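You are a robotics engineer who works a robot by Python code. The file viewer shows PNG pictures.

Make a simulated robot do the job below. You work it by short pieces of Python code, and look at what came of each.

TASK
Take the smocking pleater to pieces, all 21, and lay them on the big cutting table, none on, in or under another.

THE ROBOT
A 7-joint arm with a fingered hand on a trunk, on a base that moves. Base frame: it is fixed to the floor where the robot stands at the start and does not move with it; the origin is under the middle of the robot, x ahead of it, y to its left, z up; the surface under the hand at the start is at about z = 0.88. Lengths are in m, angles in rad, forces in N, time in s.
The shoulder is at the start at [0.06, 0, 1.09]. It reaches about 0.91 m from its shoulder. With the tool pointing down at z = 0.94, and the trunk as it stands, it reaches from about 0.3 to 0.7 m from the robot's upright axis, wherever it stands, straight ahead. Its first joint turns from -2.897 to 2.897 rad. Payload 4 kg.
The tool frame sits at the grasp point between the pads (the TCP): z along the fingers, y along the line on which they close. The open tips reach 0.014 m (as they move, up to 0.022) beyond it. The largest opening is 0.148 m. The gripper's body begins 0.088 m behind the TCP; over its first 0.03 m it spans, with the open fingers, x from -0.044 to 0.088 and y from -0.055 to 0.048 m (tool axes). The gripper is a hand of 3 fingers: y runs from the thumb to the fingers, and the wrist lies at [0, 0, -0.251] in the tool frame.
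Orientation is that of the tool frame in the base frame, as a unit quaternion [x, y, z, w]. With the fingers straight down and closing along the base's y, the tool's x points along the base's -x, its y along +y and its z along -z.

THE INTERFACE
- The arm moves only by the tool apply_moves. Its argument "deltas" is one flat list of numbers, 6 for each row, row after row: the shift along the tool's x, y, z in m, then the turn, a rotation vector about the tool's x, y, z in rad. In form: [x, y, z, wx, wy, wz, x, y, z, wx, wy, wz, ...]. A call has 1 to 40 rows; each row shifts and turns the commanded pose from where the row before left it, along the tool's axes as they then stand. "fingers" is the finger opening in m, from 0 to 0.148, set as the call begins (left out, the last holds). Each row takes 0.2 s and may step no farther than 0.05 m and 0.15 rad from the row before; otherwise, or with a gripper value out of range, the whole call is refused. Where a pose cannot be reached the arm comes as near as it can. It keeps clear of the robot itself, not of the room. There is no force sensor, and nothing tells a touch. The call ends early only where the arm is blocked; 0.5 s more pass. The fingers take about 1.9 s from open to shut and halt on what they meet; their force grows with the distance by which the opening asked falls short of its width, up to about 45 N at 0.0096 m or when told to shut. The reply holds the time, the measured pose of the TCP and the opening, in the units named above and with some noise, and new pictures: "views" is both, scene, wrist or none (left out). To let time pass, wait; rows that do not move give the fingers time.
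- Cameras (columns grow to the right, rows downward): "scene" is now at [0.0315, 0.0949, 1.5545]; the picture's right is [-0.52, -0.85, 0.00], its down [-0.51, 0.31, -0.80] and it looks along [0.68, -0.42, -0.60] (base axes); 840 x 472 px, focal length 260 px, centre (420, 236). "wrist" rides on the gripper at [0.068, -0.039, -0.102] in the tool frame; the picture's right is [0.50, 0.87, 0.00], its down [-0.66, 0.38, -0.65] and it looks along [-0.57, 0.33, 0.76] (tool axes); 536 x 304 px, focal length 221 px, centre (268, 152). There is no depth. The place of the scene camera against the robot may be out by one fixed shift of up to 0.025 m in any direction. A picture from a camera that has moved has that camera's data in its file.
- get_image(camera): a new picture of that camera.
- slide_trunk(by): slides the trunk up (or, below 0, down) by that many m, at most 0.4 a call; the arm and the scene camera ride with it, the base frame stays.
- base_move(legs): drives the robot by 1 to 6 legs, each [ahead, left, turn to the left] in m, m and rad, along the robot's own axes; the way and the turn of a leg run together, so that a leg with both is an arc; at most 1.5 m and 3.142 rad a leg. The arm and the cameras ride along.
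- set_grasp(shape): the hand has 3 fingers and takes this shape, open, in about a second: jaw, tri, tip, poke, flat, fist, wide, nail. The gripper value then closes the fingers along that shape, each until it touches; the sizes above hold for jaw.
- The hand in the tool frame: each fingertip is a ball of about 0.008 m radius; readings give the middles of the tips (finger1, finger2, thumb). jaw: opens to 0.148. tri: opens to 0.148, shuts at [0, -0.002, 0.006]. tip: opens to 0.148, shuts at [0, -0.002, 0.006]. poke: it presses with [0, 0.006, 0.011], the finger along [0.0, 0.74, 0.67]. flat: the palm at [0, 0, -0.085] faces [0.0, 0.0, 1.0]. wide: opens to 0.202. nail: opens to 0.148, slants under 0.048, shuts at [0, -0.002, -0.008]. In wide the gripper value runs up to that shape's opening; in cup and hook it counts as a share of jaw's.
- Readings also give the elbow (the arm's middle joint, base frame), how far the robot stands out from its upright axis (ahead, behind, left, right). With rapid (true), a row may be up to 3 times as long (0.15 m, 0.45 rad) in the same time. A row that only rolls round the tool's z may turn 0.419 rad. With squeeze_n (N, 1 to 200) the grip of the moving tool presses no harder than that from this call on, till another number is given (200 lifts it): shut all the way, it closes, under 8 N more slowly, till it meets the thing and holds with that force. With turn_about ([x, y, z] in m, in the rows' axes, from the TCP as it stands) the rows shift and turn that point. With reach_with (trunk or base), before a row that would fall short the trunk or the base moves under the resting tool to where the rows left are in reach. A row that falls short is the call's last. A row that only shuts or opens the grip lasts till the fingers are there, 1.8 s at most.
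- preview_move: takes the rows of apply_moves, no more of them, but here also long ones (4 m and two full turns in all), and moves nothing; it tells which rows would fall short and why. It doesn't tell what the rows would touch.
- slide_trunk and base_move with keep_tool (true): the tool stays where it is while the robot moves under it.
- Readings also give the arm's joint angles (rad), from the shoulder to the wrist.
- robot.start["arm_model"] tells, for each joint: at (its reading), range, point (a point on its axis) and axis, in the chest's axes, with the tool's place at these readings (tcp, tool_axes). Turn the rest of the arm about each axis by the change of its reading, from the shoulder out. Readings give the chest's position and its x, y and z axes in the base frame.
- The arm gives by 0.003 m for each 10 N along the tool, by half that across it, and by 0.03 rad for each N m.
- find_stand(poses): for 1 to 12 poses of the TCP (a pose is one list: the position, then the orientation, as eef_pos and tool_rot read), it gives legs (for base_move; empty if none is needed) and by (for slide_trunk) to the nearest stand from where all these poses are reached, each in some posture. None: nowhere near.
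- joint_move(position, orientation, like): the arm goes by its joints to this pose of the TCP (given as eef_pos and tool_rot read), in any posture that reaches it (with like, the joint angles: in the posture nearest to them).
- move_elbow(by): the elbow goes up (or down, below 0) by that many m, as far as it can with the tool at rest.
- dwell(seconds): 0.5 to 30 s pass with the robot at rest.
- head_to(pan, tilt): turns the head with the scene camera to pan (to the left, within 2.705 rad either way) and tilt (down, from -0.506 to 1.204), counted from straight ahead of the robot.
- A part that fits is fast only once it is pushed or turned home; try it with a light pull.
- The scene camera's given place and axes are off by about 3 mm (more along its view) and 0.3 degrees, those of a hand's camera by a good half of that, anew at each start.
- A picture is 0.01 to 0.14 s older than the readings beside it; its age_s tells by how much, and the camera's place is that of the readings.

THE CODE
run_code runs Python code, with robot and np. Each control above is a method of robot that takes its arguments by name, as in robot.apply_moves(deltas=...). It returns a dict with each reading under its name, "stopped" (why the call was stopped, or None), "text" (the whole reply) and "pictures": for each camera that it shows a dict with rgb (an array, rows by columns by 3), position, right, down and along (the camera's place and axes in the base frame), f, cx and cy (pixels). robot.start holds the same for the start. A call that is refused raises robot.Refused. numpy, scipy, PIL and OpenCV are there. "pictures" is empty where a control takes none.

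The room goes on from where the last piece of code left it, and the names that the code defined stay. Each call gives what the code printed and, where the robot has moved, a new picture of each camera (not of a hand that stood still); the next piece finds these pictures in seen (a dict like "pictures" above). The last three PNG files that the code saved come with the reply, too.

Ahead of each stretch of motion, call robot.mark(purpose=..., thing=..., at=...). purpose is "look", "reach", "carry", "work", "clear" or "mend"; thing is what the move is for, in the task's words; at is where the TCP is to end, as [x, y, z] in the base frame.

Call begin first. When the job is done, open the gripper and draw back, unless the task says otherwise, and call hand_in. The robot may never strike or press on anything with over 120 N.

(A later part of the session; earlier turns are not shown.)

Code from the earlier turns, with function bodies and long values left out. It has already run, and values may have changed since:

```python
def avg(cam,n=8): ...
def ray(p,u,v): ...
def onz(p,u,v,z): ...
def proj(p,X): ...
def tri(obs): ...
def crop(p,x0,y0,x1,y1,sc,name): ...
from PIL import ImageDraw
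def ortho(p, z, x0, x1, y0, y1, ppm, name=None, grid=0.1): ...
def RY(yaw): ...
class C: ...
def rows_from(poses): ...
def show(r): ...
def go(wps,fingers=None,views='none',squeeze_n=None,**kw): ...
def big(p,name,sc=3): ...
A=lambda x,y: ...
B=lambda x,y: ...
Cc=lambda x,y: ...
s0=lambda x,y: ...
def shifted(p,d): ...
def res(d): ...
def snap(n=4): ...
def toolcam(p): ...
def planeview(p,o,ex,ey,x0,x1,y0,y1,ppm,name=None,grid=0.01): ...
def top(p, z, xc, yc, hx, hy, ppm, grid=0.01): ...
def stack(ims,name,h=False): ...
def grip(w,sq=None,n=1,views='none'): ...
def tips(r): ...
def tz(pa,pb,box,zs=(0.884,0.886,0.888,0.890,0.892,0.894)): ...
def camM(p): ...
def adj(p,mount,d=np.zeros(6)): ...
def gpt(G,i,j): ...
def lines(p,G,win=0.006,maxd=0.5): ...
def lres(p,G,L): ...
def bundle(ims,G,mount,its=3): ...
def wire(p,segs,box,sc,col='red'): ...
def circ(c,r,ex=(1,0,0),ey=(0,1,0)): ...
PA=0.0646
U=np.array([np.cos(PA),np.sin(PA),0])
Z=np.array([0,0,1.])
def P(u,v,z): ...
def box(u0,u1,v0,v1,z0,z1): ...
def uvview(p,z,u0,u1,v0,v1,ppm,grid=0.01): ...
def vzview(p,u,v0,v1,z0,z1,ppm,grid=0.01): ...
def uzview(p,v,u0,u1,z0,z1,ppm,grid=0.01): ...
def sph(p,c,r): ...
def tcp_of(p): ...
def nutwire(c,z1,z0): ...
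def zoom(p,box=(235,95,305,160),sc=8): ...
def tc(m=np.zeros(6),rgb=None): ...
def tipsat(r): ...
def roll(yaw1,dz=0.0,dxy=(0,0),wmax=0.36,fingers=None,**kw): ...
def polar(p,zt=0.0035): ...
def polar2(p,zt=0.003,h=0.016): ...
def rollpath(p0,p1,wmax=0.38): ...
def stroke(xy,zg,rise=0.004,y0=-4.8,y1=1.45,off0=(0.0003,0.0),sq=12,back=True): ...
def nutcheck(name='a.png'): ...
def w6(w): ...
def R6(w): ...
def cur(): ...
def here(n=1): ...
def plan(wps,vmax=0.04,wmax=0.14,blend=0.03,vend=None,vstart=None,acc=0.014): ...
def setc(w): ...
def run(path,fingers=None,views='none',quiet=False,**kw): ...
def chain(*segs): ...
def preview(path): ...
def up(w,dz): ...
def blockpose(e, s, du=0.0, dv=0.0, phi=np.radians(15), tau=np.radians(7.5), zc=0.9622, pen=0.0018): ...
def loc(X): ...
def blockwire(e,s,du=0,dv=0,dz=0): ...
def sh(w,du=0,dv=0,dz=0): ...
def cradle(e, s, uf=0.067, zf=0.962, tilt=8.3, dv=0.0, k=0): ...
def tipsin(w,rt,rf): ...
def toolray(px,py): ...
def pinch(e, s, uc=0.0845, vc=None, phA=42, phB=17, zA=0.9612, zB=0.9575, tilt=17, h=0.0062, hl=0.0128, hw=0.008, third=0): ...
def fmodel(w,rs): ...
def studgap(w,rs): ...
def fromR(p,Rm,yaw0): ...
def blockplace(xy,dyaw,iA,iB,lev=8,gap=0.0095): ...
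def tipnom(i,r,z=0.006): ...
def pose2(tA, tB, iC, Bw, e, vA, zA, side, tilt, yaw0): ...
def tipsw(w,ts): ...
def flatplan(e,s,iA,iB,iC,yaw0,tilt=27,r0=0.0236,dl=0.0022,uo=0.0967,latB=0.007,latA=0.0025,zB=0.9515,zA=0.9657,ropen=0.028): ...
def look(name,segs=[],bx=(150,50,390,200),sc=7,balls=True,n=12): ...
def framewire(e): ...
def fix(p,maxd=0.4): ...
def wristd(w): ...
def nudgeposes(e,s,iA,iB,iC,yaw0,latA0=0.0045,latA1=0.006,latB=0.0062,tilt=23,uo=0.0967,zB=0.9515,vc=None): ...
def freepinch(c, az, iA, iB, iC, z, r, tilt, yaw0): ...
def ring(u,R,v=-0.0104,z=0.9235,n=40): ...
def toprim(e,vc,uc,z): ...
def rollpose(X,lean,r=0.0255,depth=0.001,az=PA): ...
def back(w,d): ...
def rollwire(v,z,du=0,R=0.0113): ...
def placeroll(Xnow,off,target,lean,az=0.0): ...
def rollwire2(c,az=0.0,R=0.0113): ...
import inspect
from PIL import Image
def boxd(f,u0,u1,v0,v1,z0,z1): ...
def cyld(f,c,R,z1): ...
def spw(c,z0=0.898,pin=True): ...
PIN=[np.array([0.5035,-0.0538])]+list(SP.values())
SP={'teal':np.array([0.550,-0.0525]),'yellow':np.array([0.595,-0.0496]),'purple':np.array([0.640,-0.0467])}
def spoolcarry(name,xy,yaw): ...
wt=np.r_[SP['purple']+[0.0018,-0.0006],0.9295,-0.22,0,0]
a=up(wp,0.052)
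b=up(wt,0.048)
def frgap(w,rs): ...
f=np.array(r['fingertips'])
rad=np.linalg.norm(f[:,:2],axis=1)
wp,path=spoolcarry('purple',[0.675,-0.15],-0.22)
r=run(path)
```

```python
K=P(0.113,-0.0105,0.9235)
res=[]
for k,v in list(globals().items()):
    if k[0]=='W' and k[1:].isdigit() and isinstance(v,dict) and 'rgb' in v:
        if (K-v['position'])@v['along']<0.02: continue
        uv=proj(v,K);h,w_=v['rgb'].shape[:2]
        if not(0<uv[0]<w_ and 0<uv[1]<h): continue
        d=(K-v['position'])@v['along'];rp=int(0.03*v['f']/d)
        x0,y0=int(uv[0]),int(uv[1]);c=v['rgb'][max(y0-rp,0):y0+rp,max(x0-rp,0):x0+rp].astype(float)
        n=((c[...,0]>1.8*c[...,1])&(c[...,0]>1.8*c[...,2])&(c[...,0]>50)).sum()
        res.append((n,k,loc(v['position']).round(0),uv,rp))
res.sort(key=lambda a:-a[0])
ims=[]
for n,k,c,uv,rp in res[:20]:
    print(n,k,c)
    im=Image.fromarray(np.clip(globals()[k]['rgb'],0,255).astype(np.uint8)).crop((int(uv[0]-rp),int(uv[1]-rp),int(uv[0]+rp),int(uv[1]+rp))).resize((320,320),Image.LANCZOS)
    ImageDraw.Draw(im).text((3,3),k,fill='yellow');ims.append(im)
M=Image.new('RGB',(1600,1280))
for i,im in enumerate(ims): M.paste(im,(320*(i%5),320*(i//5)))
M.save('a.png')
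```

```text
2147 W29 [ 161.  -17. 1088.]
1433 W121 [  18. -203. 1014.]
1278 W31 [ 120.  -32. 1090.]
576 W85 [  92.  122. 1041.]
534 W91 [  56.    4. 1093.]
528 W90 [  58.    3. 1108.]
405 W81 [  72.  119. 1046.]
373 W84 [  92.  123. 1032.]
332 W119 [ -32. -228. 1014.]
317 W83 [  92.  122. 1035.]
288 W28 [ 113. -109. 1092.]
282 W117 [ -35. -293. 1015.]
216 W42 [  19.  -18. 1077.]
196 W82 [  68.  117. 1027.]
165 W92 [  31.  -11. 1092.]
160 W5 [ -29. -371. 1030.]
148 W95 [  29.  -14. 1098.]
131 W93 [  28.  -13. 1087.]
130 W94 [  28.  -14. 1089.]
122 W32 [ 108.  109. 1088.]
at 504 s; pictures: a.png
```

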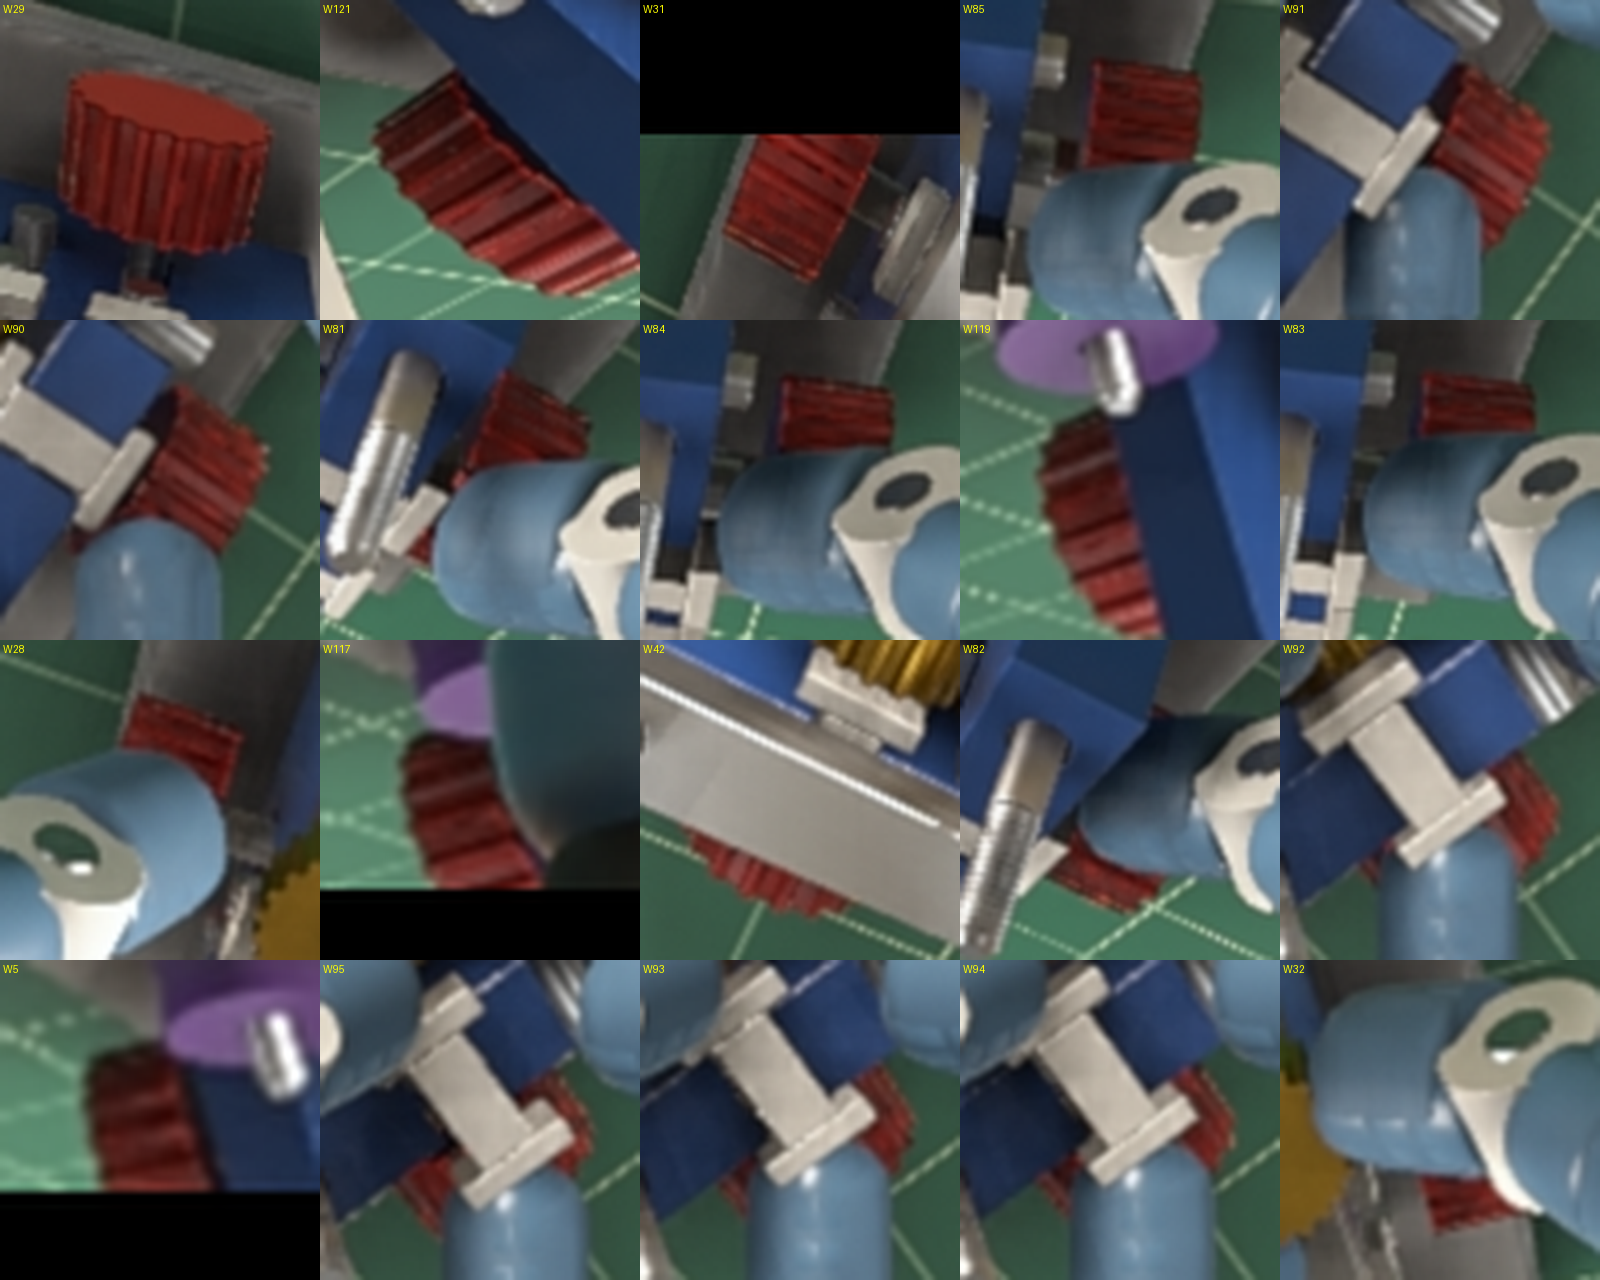

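```python
robot.mark(purpose='clear',thing='purple spool',at=list(wp[:3]+[0,0,0.04]))
wg=rollpose(P(0.006,-0.0105,0.9235),0,r=0.022,depth=-0.0015)
print(wg,studgap(wg,[0.03]*3),frgap(wg,[0.03]*3))
a=up(wp,0.055);m=np.r_[0.60,-0.07,0.995,-0.03,0,0];b=up(wg,0.07)
path=chain([up(wp,-0.001)],dict(wps=[a,m,b,up(wg,0.028)],vmax=0.04,blend=[0.02,0.03,0.025],vstart=0.009))
for p_ in path: print(np.round(p_,3),min(studgap(p_,[0.03]*3)),frgap(p_,[0.03]*3),round(1000*min(cyld(f,c,0.0028,0.941) for f in fmodel(p_,[0.03]*3) for c in PIN),1))
```

```text
[ 0.5755  0.0239  0.928   0.0646 -0.     -0.    ] [np.float64(26.5), np.float64(15.3), np.float64(66.5)] 11.8
[ 0.675 -0.15   0.911 -0.22   0.     0.   ] 96.7 88.1 52.4
[ 0.675 -0.15   0.92  -0.22   0.     0.   ] 96.7 88.3 55.2
[ 0.675 -0.15   0.942 -0.22   0.     0.   ] 96.7 92.1 63.7
[ 0.664 -0.138  0.971 -0.192  0.     0.   ] 94.6 93.6 65.7
[ 0.638 -0.111  0.981 -0.127  0.     0.   ] 83.3 81.3 48.9
[ 0.613 -0.083  0.99  -0.062  0.     0.   ] 53.0 55.4 38.2
[ 0.595 -0.049  0.996 -0.009  0.     0.   ] 30.7 38.1 44.3
[ 0.585 -0.011  0.997  0.029  0.     0.   ] 31.7 40.0 42.6
[0.576 0.021 0.988 0.062 0.    0.   ] 36.8 41.0 49.6
[0.576 0.024 0.966 0.065 0.    0.   ] 24.3 29.5 37.8
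[ 0.576  0.024  0.956  0.065 -0.    -0.   ] 19.4 25.0 32.5
at 504 s; pictures: none, as the robot has not moved
```

```python
r=run(path[:1],fingers=0.044);tips(r)
robot.mark(purpose='reach',thing='lower right roller with knob',at=list(wg[:3]))
r=run(path[1:]);tips(r)
segs=rollwire(-0.0105,0.9235,0)+framewire(1)
W122=look('a.png',segs,bx=(100,20,440,280),sc=4)
```

```text
t 504.9 pos [0.6756, -0.1476, 0.9107] err [ 0.6  2.4 -0.6] rot err [-0.004  0.     0.008] w 0.0433 q [0.4, 1.173, 0.419, 0.845, -0.421, 1.189, -1.421] stop None
tips [[26.1, 15.2, 5.7], [-26.3, 14.6, 5.7], [-0.8, -29.9, 5.6]] circle c(tool) [0.1 0.2] base [-0.   0.2] d 44.1
t 507.3 pos [0.5752, 0.0248, 0.9551] err [-0.3  0.9 -0.9] rot err [-0.004  0.002 -0.001] w 0.0437 q [0.291, 0.757, 0.501, 1.567, -0.428, 0.929, -1.281] stop None
tips [[26.1, 15.2, 5.7], [-26.3, 14.6, 5.7], [-0.8, -29.9, 5.6]] circle c(tool) [0.1 0.2] base [-0.1  0.1] d 44.1
tcp-cmd [-0.4  0.8 -1.3] 225
tips uvz [[-20.5, 11.0, 949.1], [31.9, 10.4, 948.9], [6.4, -34.1, 949.2]]
at 507 s; pictures: scene, wrist, a.png
```

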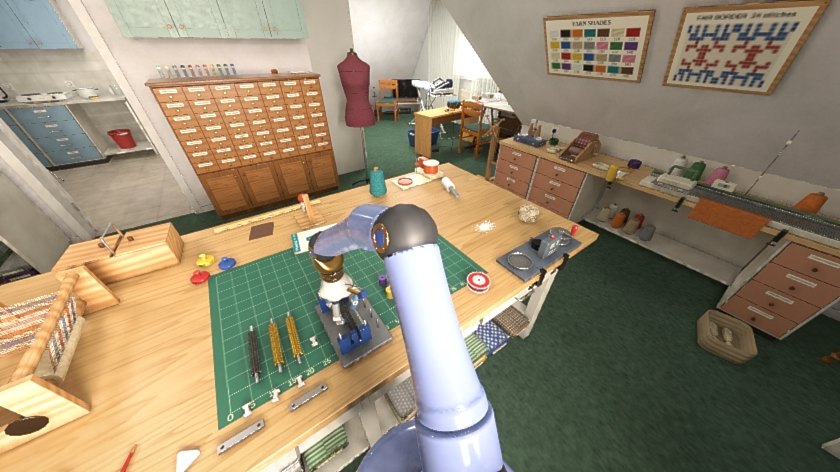

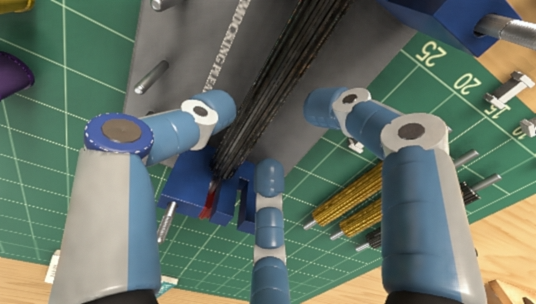

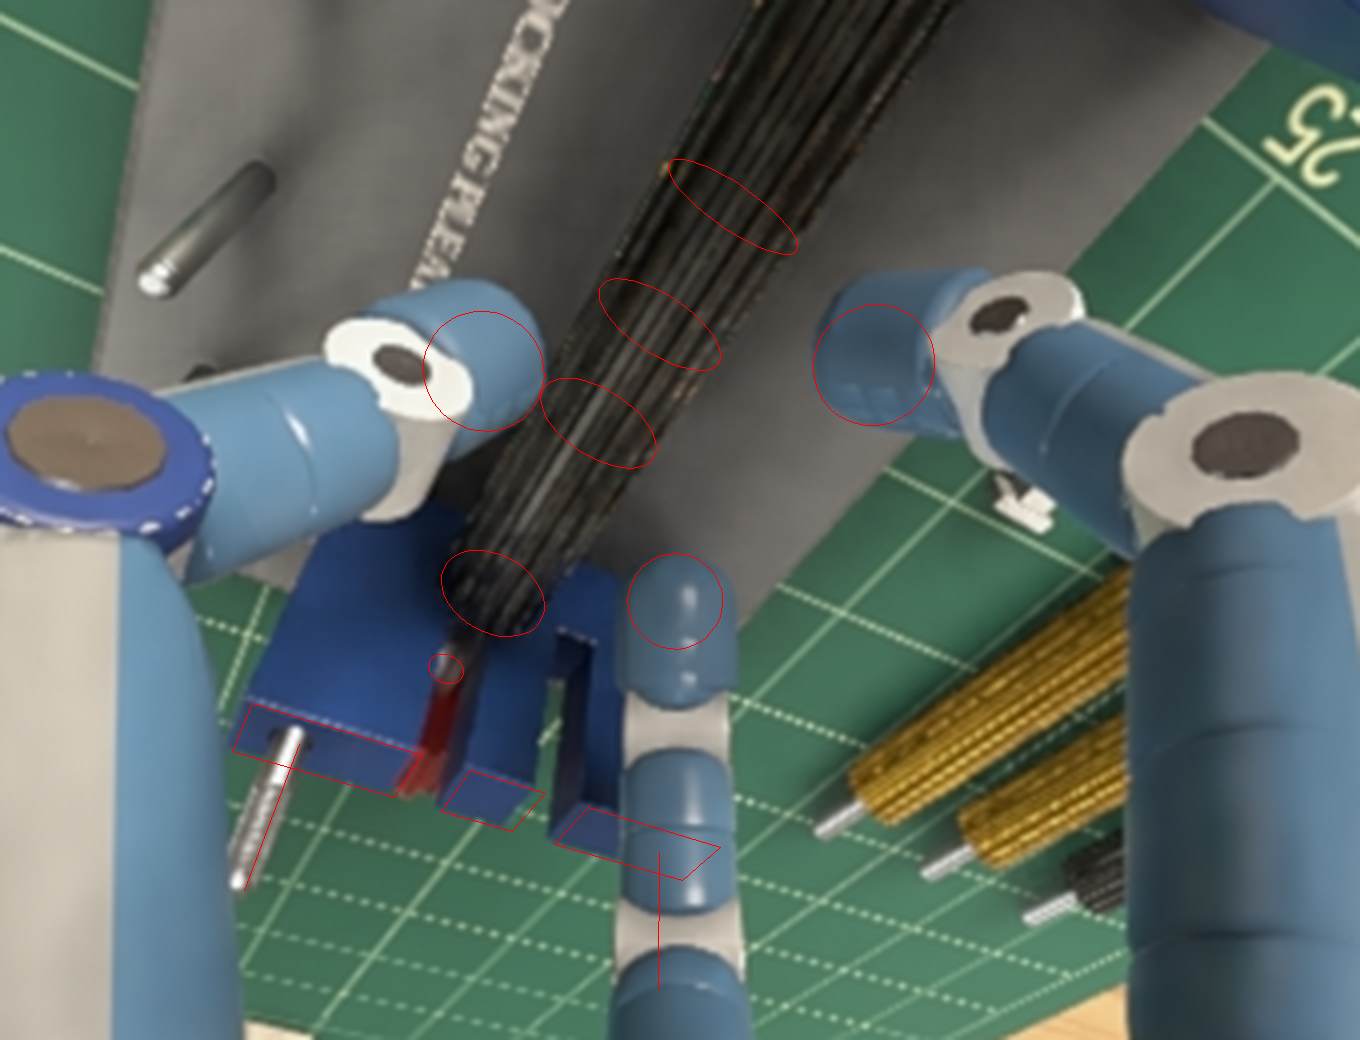

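```python
p=snap(40)
def zoom(p,cx,cy,h,name=None,gam=0.6,sz=1000):
    a=np.clip(p['rgb'].astype(float),0,255)[int(cy-h):int(cy+h),int(cx-h):int(cx+h)]/255
    im=Image.fromarray((a**gam*255).astype(np.uint8)).resize((sz,sz),Image.LANCZOS)
    if name: im.save(name)
    return im
zoom(p,212,192,25,'a.png')
```

```text
at 507 s; pictures: a.png
```

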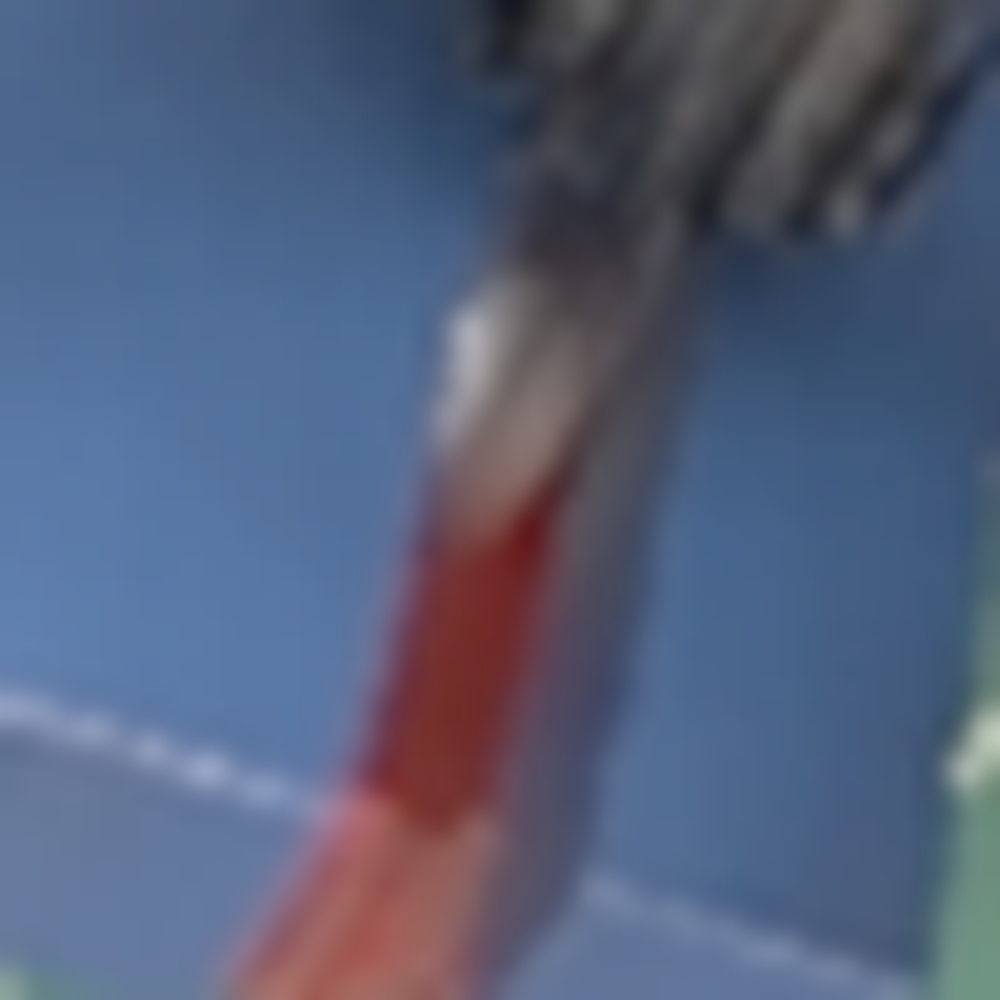

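```python
off=np.array([-0.0004,0.0008,-0.0012])
g=wg.copy();g[:3]-=off;g[2]-=0.001
r=run([up(g,d) for d in(0.018,0.009,0.003,0)]);tips(r)
r=grip(0.015,sq=15,n=2)
W123=look('a.png',segs,bx=(130,40,400,240),sc=5)
```

```text
t 508.5 pos [0.5756, 0.0252, 0.9262] err [-0.3  2.1 -2. ] rot err [-0.004  0.002 -0.001] w 0.0437 q [0.279, 0.801, 0.478, 1.581, -0.45, 0.871, -1.267] stop None
tips [[26.1, 15.2, 5.7], [-26.3, 14.6, 5.7], [-0.8, -29.9, 5.6]] circle c(tool) [0.1 0.2] base [-0.1  0.1] d 44.1
t 510.8 pos [0.5744, 0.0247, 0.9278] err [-1.5  1.6 -0.4] rot err [-0.002  0.002 -0.001] w 0.0269 q [0.281, 0.799, 0.48, 1.583, -0.449, 0.873, -1.267] stop None
tips [[8.1, 8.1, 1.2], [-7.5, 7.7, 1.7], [0.1, -23.5, 6.3]] circle c(tool) [ 0.7 -6.8] base [-0.2 -6.9] d 17.4
tcp-cmd [-1.4  1.4 -0.2] 190
tips uvz [[-3.1, 3.8, 926.8], [12.5, 3.4, 926.3], [4.9, -27.8, 921.8]]
at 511 s; pictures: scene, wrist, a.png
```

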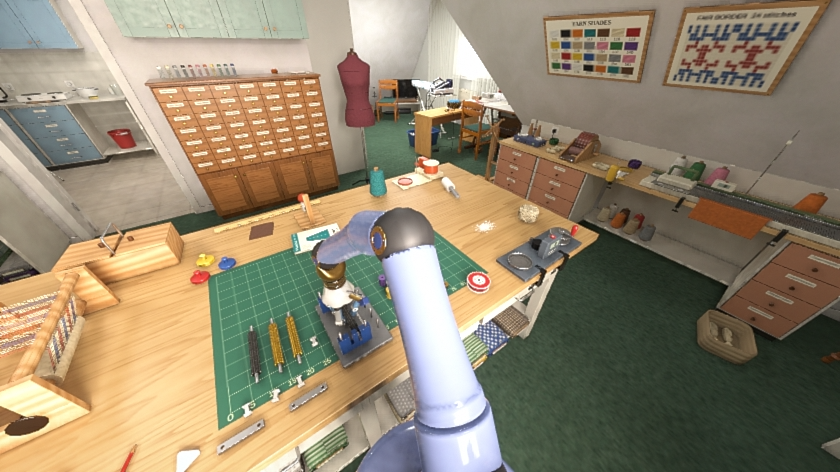

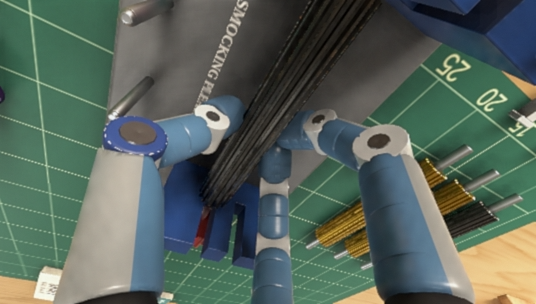

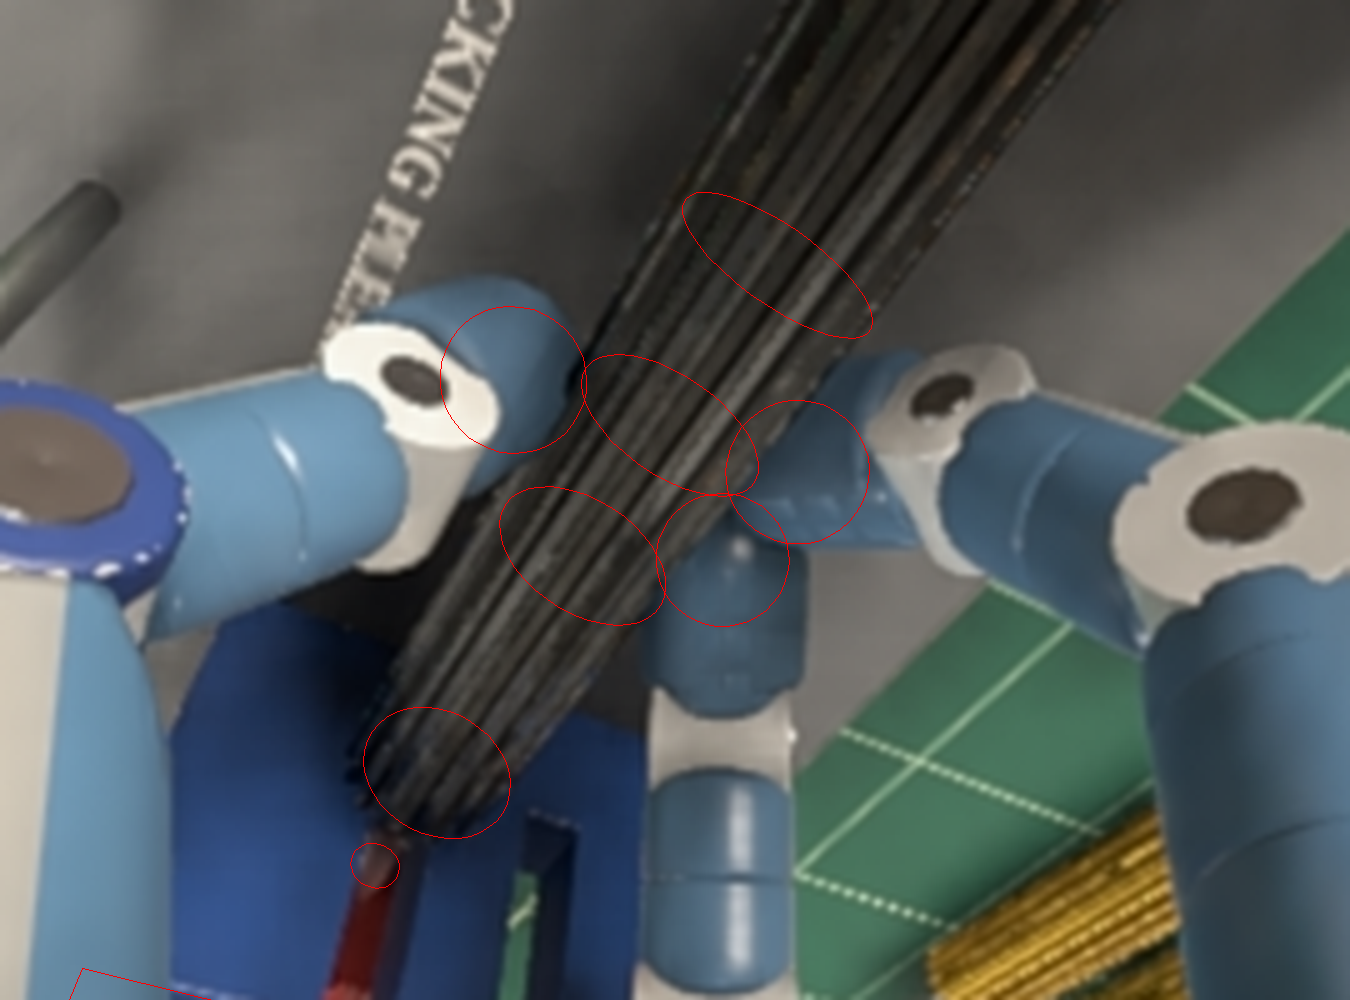

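```python
robot.mark(purpose='carry',thing='lower right roller with knob',at=[0.615,0.335,0.90])
w=cur()
r=run([sh(w,0,-dv,d) for d,dv in((0.003,0.001),(0.007,0.0018),(0.012,0.002),(0.017,0.002),(0.022,0.002),(0.027,0.002),(0.030,0.002))]);tips(r)
W124=look('a.png',rollwire(-0.0105,0.9535,0)+framewire(1),bx=(130,0,400,260),sc=4)
```

```text
t 512.7 pos [0.5759, 0.0211, 0.9572] err [-0.1  0.  -1. ] rot err [-0.002  0.004 -0.001] w 0.0269 q [0.3, 0.752, 0.501, 1.566, -0.422, 0.937, -1.293] stop None
tips [[5.5, 7.8, 1.3], [-6.9, 8.6, 1.0], [0.1, -23.5, 6.3]] circle c(tool) [-1.7 -7.1] base [ 2.1 -7. ] d 17.0
tcp-cmd [-0.5 -0.2  0. ] 241
tips uvz [[0.3, -0.2, 957.0], [12.7, 0.6, 957.2], [5.7, -31.5, 952.0]]
at 513 s; pictures: scene, wrist, a.png
```

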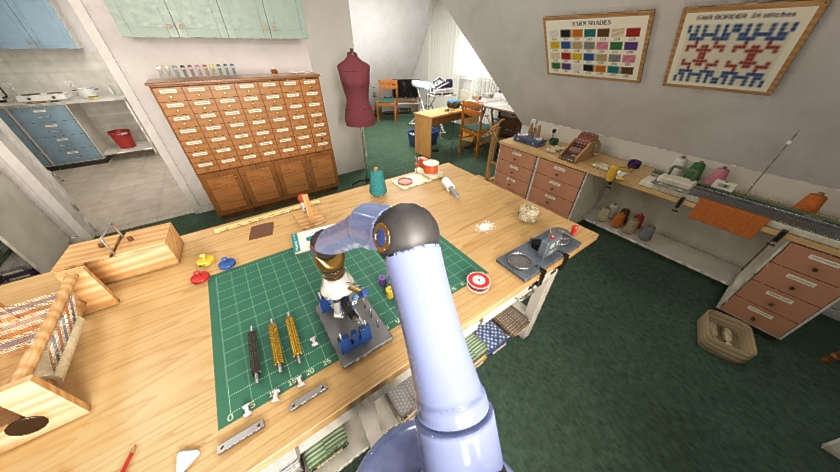

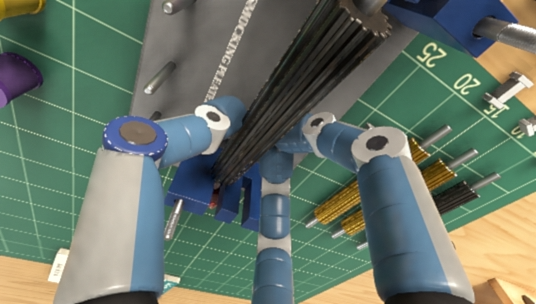

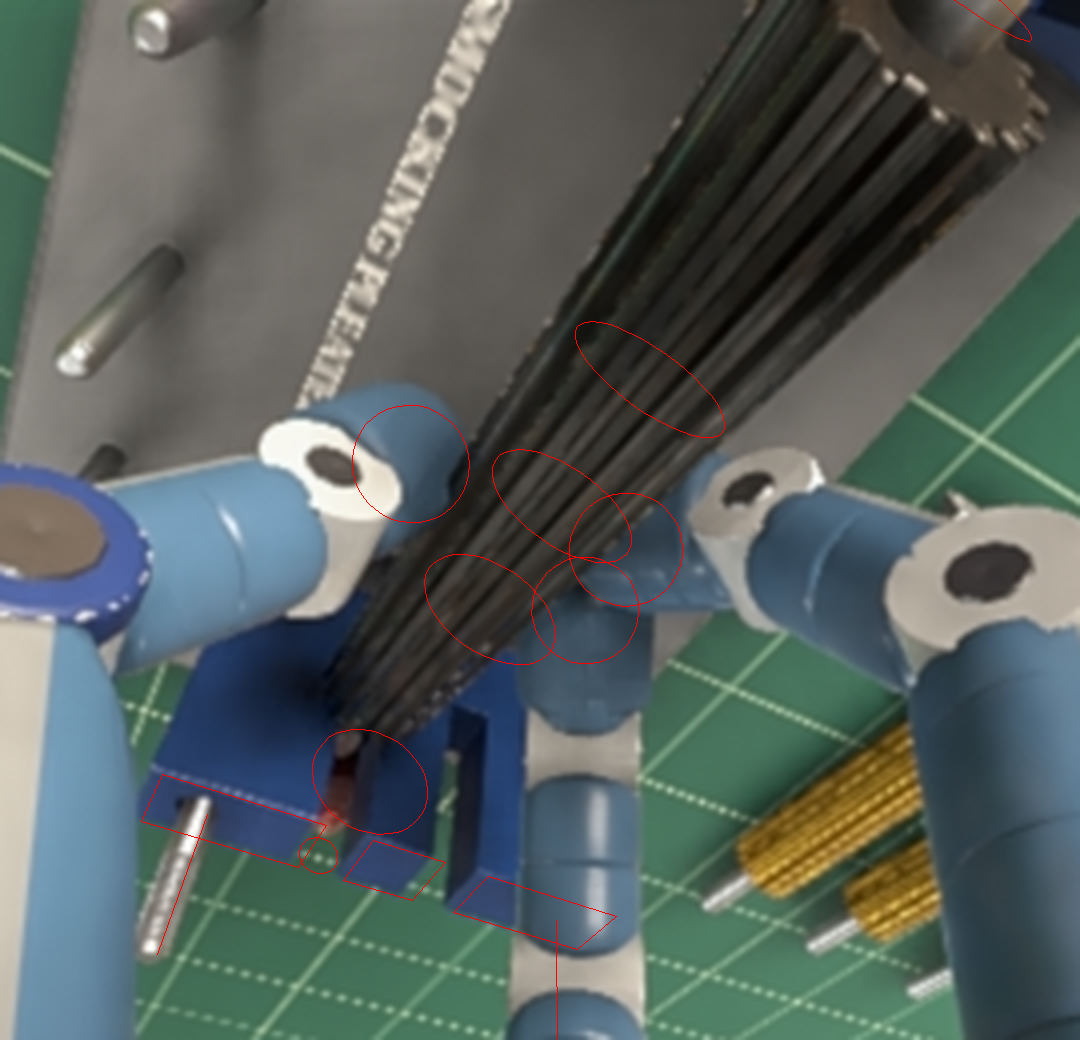

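```python
p=snap(24);q=fix(p);W125=p
def rollgen(c,pit,az,R=0.0113):
    ax=np.array([np.cos(az)*np.cos(pit),np.sin(az)*np.cos(pit),np.sin(pit)]);n=np.cross(Z,ax);n/=np.linalg.norm(n);m=np.cross(ax,n)
    return [[np.array(c)+ax*k+rr*(n*np.cos(t)+m*np.sin(t)) for t in np.linspace(0,2*np.pi,40)] for k,rr in((-0.0705,R),(-0.0705,0.004),(0,R),(0.0705,R),(-0.0985,0.004),(0.104,0.0175),(0.122,0.0175))]
pit=np.radians(-20)
wire(q,rollgen(P(0.002,-0.0115,0.9545),pit,PA)+framewire(1)+framewire(-1),(150,0,536,240),4).save('a.png')
s=avg('scene',12)
Image.fromarray(np.clip(s['rgb'],0,255).astype(np.uint8)).crop((300,270,400,370)).resize((1000,1000),Image.LANCZOS).save('b.png')
```

```text
at 513 s; pictures: a.png, b.png
```

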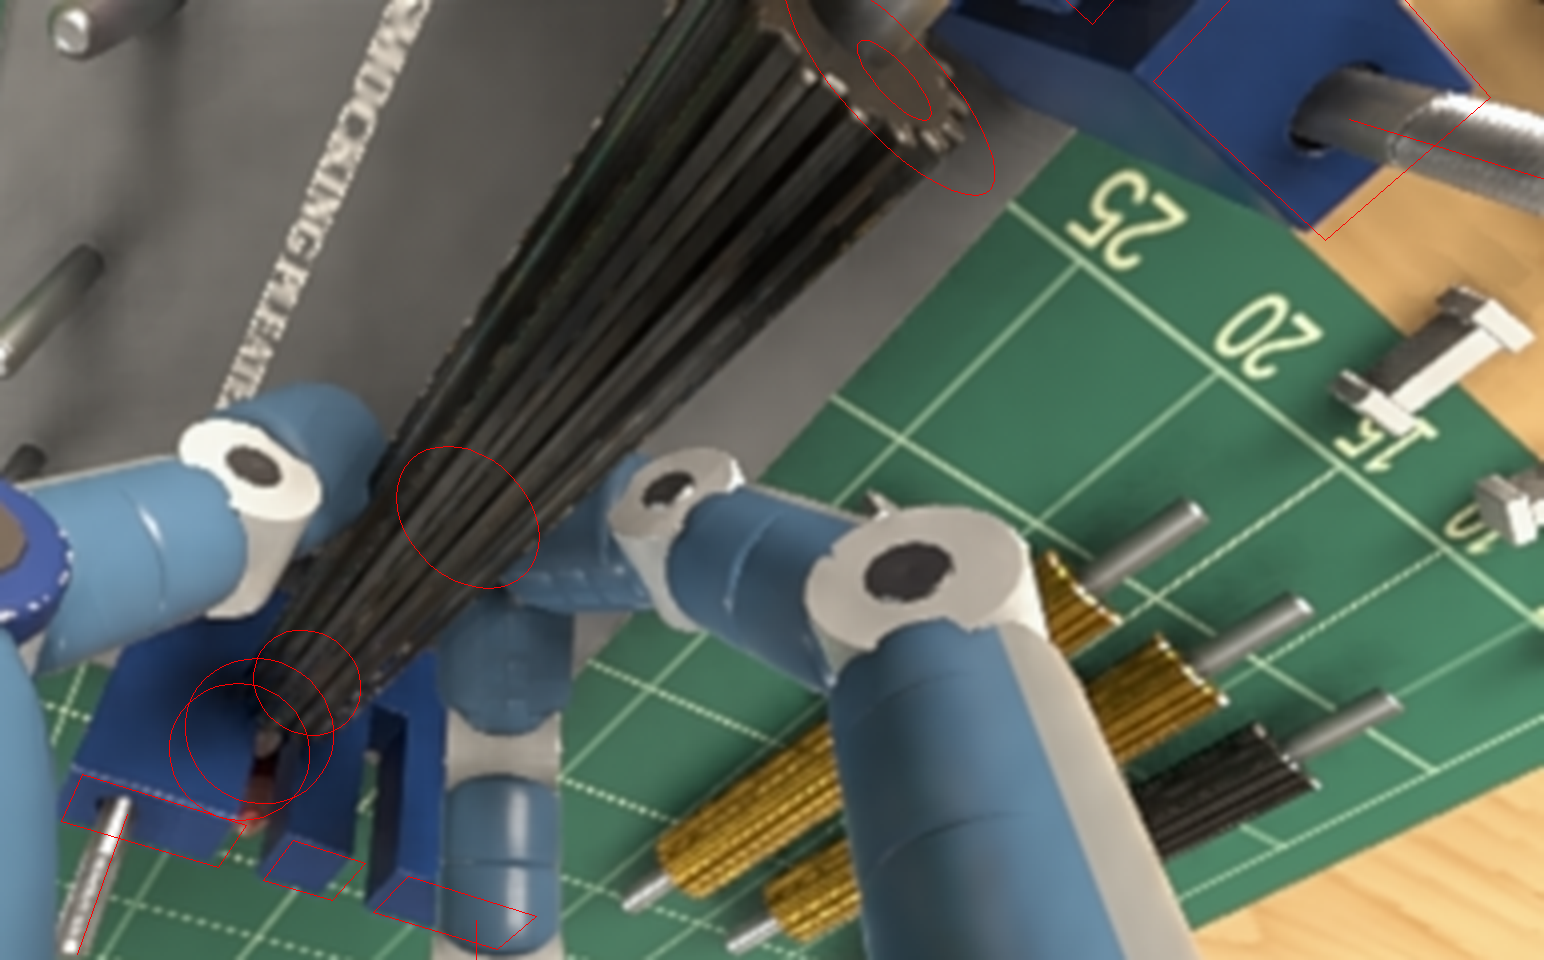

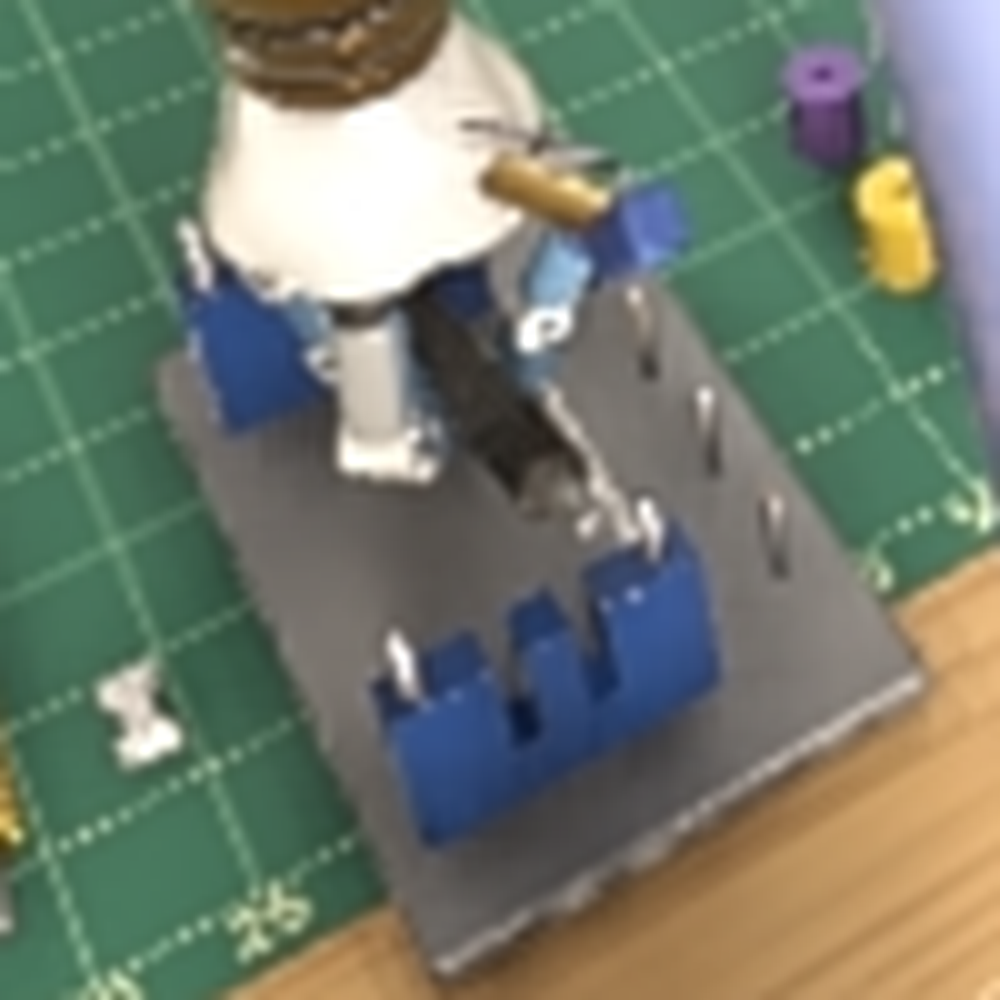

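```python
from scipy.optimize import least_squares
wire(q,[],(320,0,410,50),16).save('a.png')
pts=np.array([(760,10),(790,40),(810,77),(860,115),(905,138),(930,143),(950,135),(962,110),(955,85),(945,62)])/4+[150,0]
def model(x):
    n0=P(x[0],x[1],x[2]);f0=P(0.082,-0.0105,0.9240)
    ax=(f0-n0)/np.linalg.norm(f0-n0);return n0,ax
def resid(x,R):
    n0,ax=model(x);n=np.cross(Z,ax);n/=np.linalg.norm(n);m=np.cross(ax,n)
    t=np.linspace(0,2*np.pi,720);c=proj(q,n0+R*(np.cos(t)[:,None]*n+np.sin(t)[:,None]*m))
    d=[np.linalg.norm(c-a,axis=1).min() for a in pts]
    zc=n0+ax*((0.006-x[0])/(ax@U))
    return np.r_[d,(zc[2]-0.9535)/0.0015]
for R in(0.0105,0.011,0.0113):
    s_=least_squares(resid,[-0.065,-0.012,0.977],args=(R,),diff_step=1e-3,x_scale=0.001)
    n0,ax=model(s_.x);print(R,(s_.x*1000).round(1),np.degrees(np.arcsin(ax[2])).round(1),s_.fun.round(1),'journal end',loc(n0-ax*0.028).round(1),'far end of body',loc(n0+ax*0.141).round(1))
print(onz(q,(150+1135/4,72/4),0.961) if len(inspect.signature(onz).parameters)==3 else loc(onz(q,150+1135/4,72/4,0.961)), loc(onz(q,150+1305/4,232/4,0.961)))
```

```text
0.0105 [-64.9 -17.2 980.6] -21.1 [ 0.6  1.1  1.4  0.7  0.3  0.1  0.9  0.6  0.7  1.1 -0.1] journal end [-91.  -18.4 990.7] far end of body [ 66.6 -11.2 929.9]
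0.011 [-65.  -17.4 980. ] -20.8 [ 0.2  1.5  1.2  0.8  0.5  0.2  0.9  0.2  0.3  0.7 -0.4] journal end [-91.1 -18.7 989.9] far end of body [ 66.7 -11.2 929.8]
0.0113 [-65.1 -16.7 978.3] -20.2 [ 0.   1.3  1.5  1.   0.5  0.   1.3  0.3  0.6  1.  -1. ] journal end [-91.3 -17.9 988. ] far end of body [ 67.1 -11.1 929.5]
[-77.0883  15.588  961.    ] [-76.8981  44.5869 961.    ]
at 513 s; pictures: a.png
```

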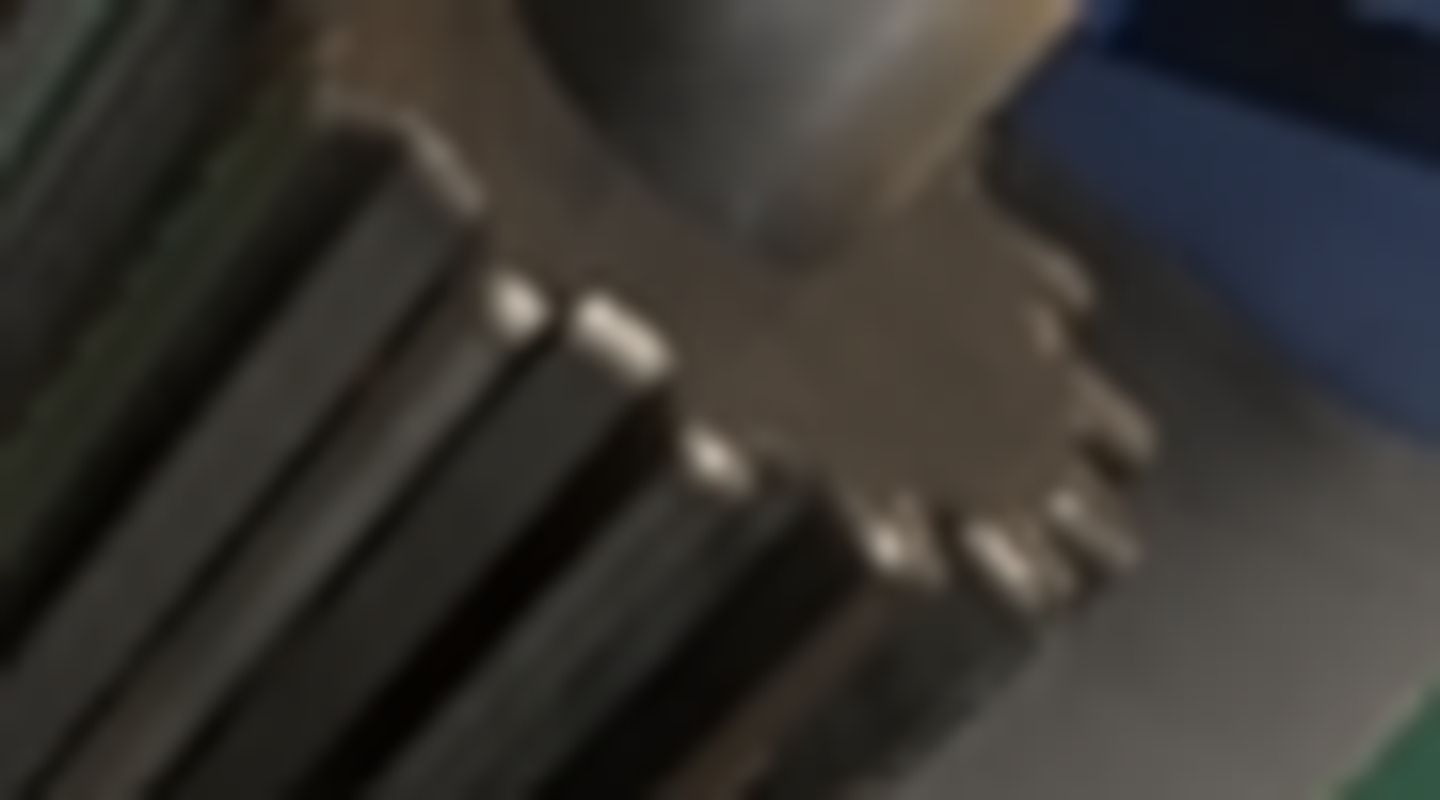

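```python
robot.mark(purpose='mend',thing='lower right roller with knob',at=list(g[:3]))
w=cur()
r=run([sh(w,0,0.0012,-0.003),sh(w,0,0.0022,-0.006),sh(w,0,0.0022,-0.008)]);tips(r)
W126=look('a.png',framewire(1)+framewire(-1),bx=(150,0,536,240),sc=4);q=fix(W126)
wire(q,[],(310,0,410,50),15).save('b.png')
s=avg('scene',12)
Image.fromarray(np.clip(s['rgb'],0,255).astype(np.uint8)).crop((325,305,385,365)).resize((900,900),Image.LANCZOS).save('c.png')
```

```text
t 513.7 pos [0.5766, 0.0232, 0.9496] err [ 0.7 -0.1 -0.6] rot err [-0.002  0.002 -0.001] w 0.0275 q [0.291, 0.764, 0.496, 1.571, -0.429, 0.918, -1.283] stop None
tips [[6.4, 7.7, 0.2], [-6.7, 8.1, 2.2], [0.1, -23.5, 6.3]] circle c(tool) [-0.6 -7.1] base [ 1.1 -7.1] d 16.8
tcp-cmd [-0.6  0.2  0.1] 238
tips uvz [[-0.6, 2.3, 950.1], [12.5, 2.7, 948.1], [5.7, -28.9, 944.1]]
at 514 s; pictures: scene, wrist, a.png, b.png, c.png
```

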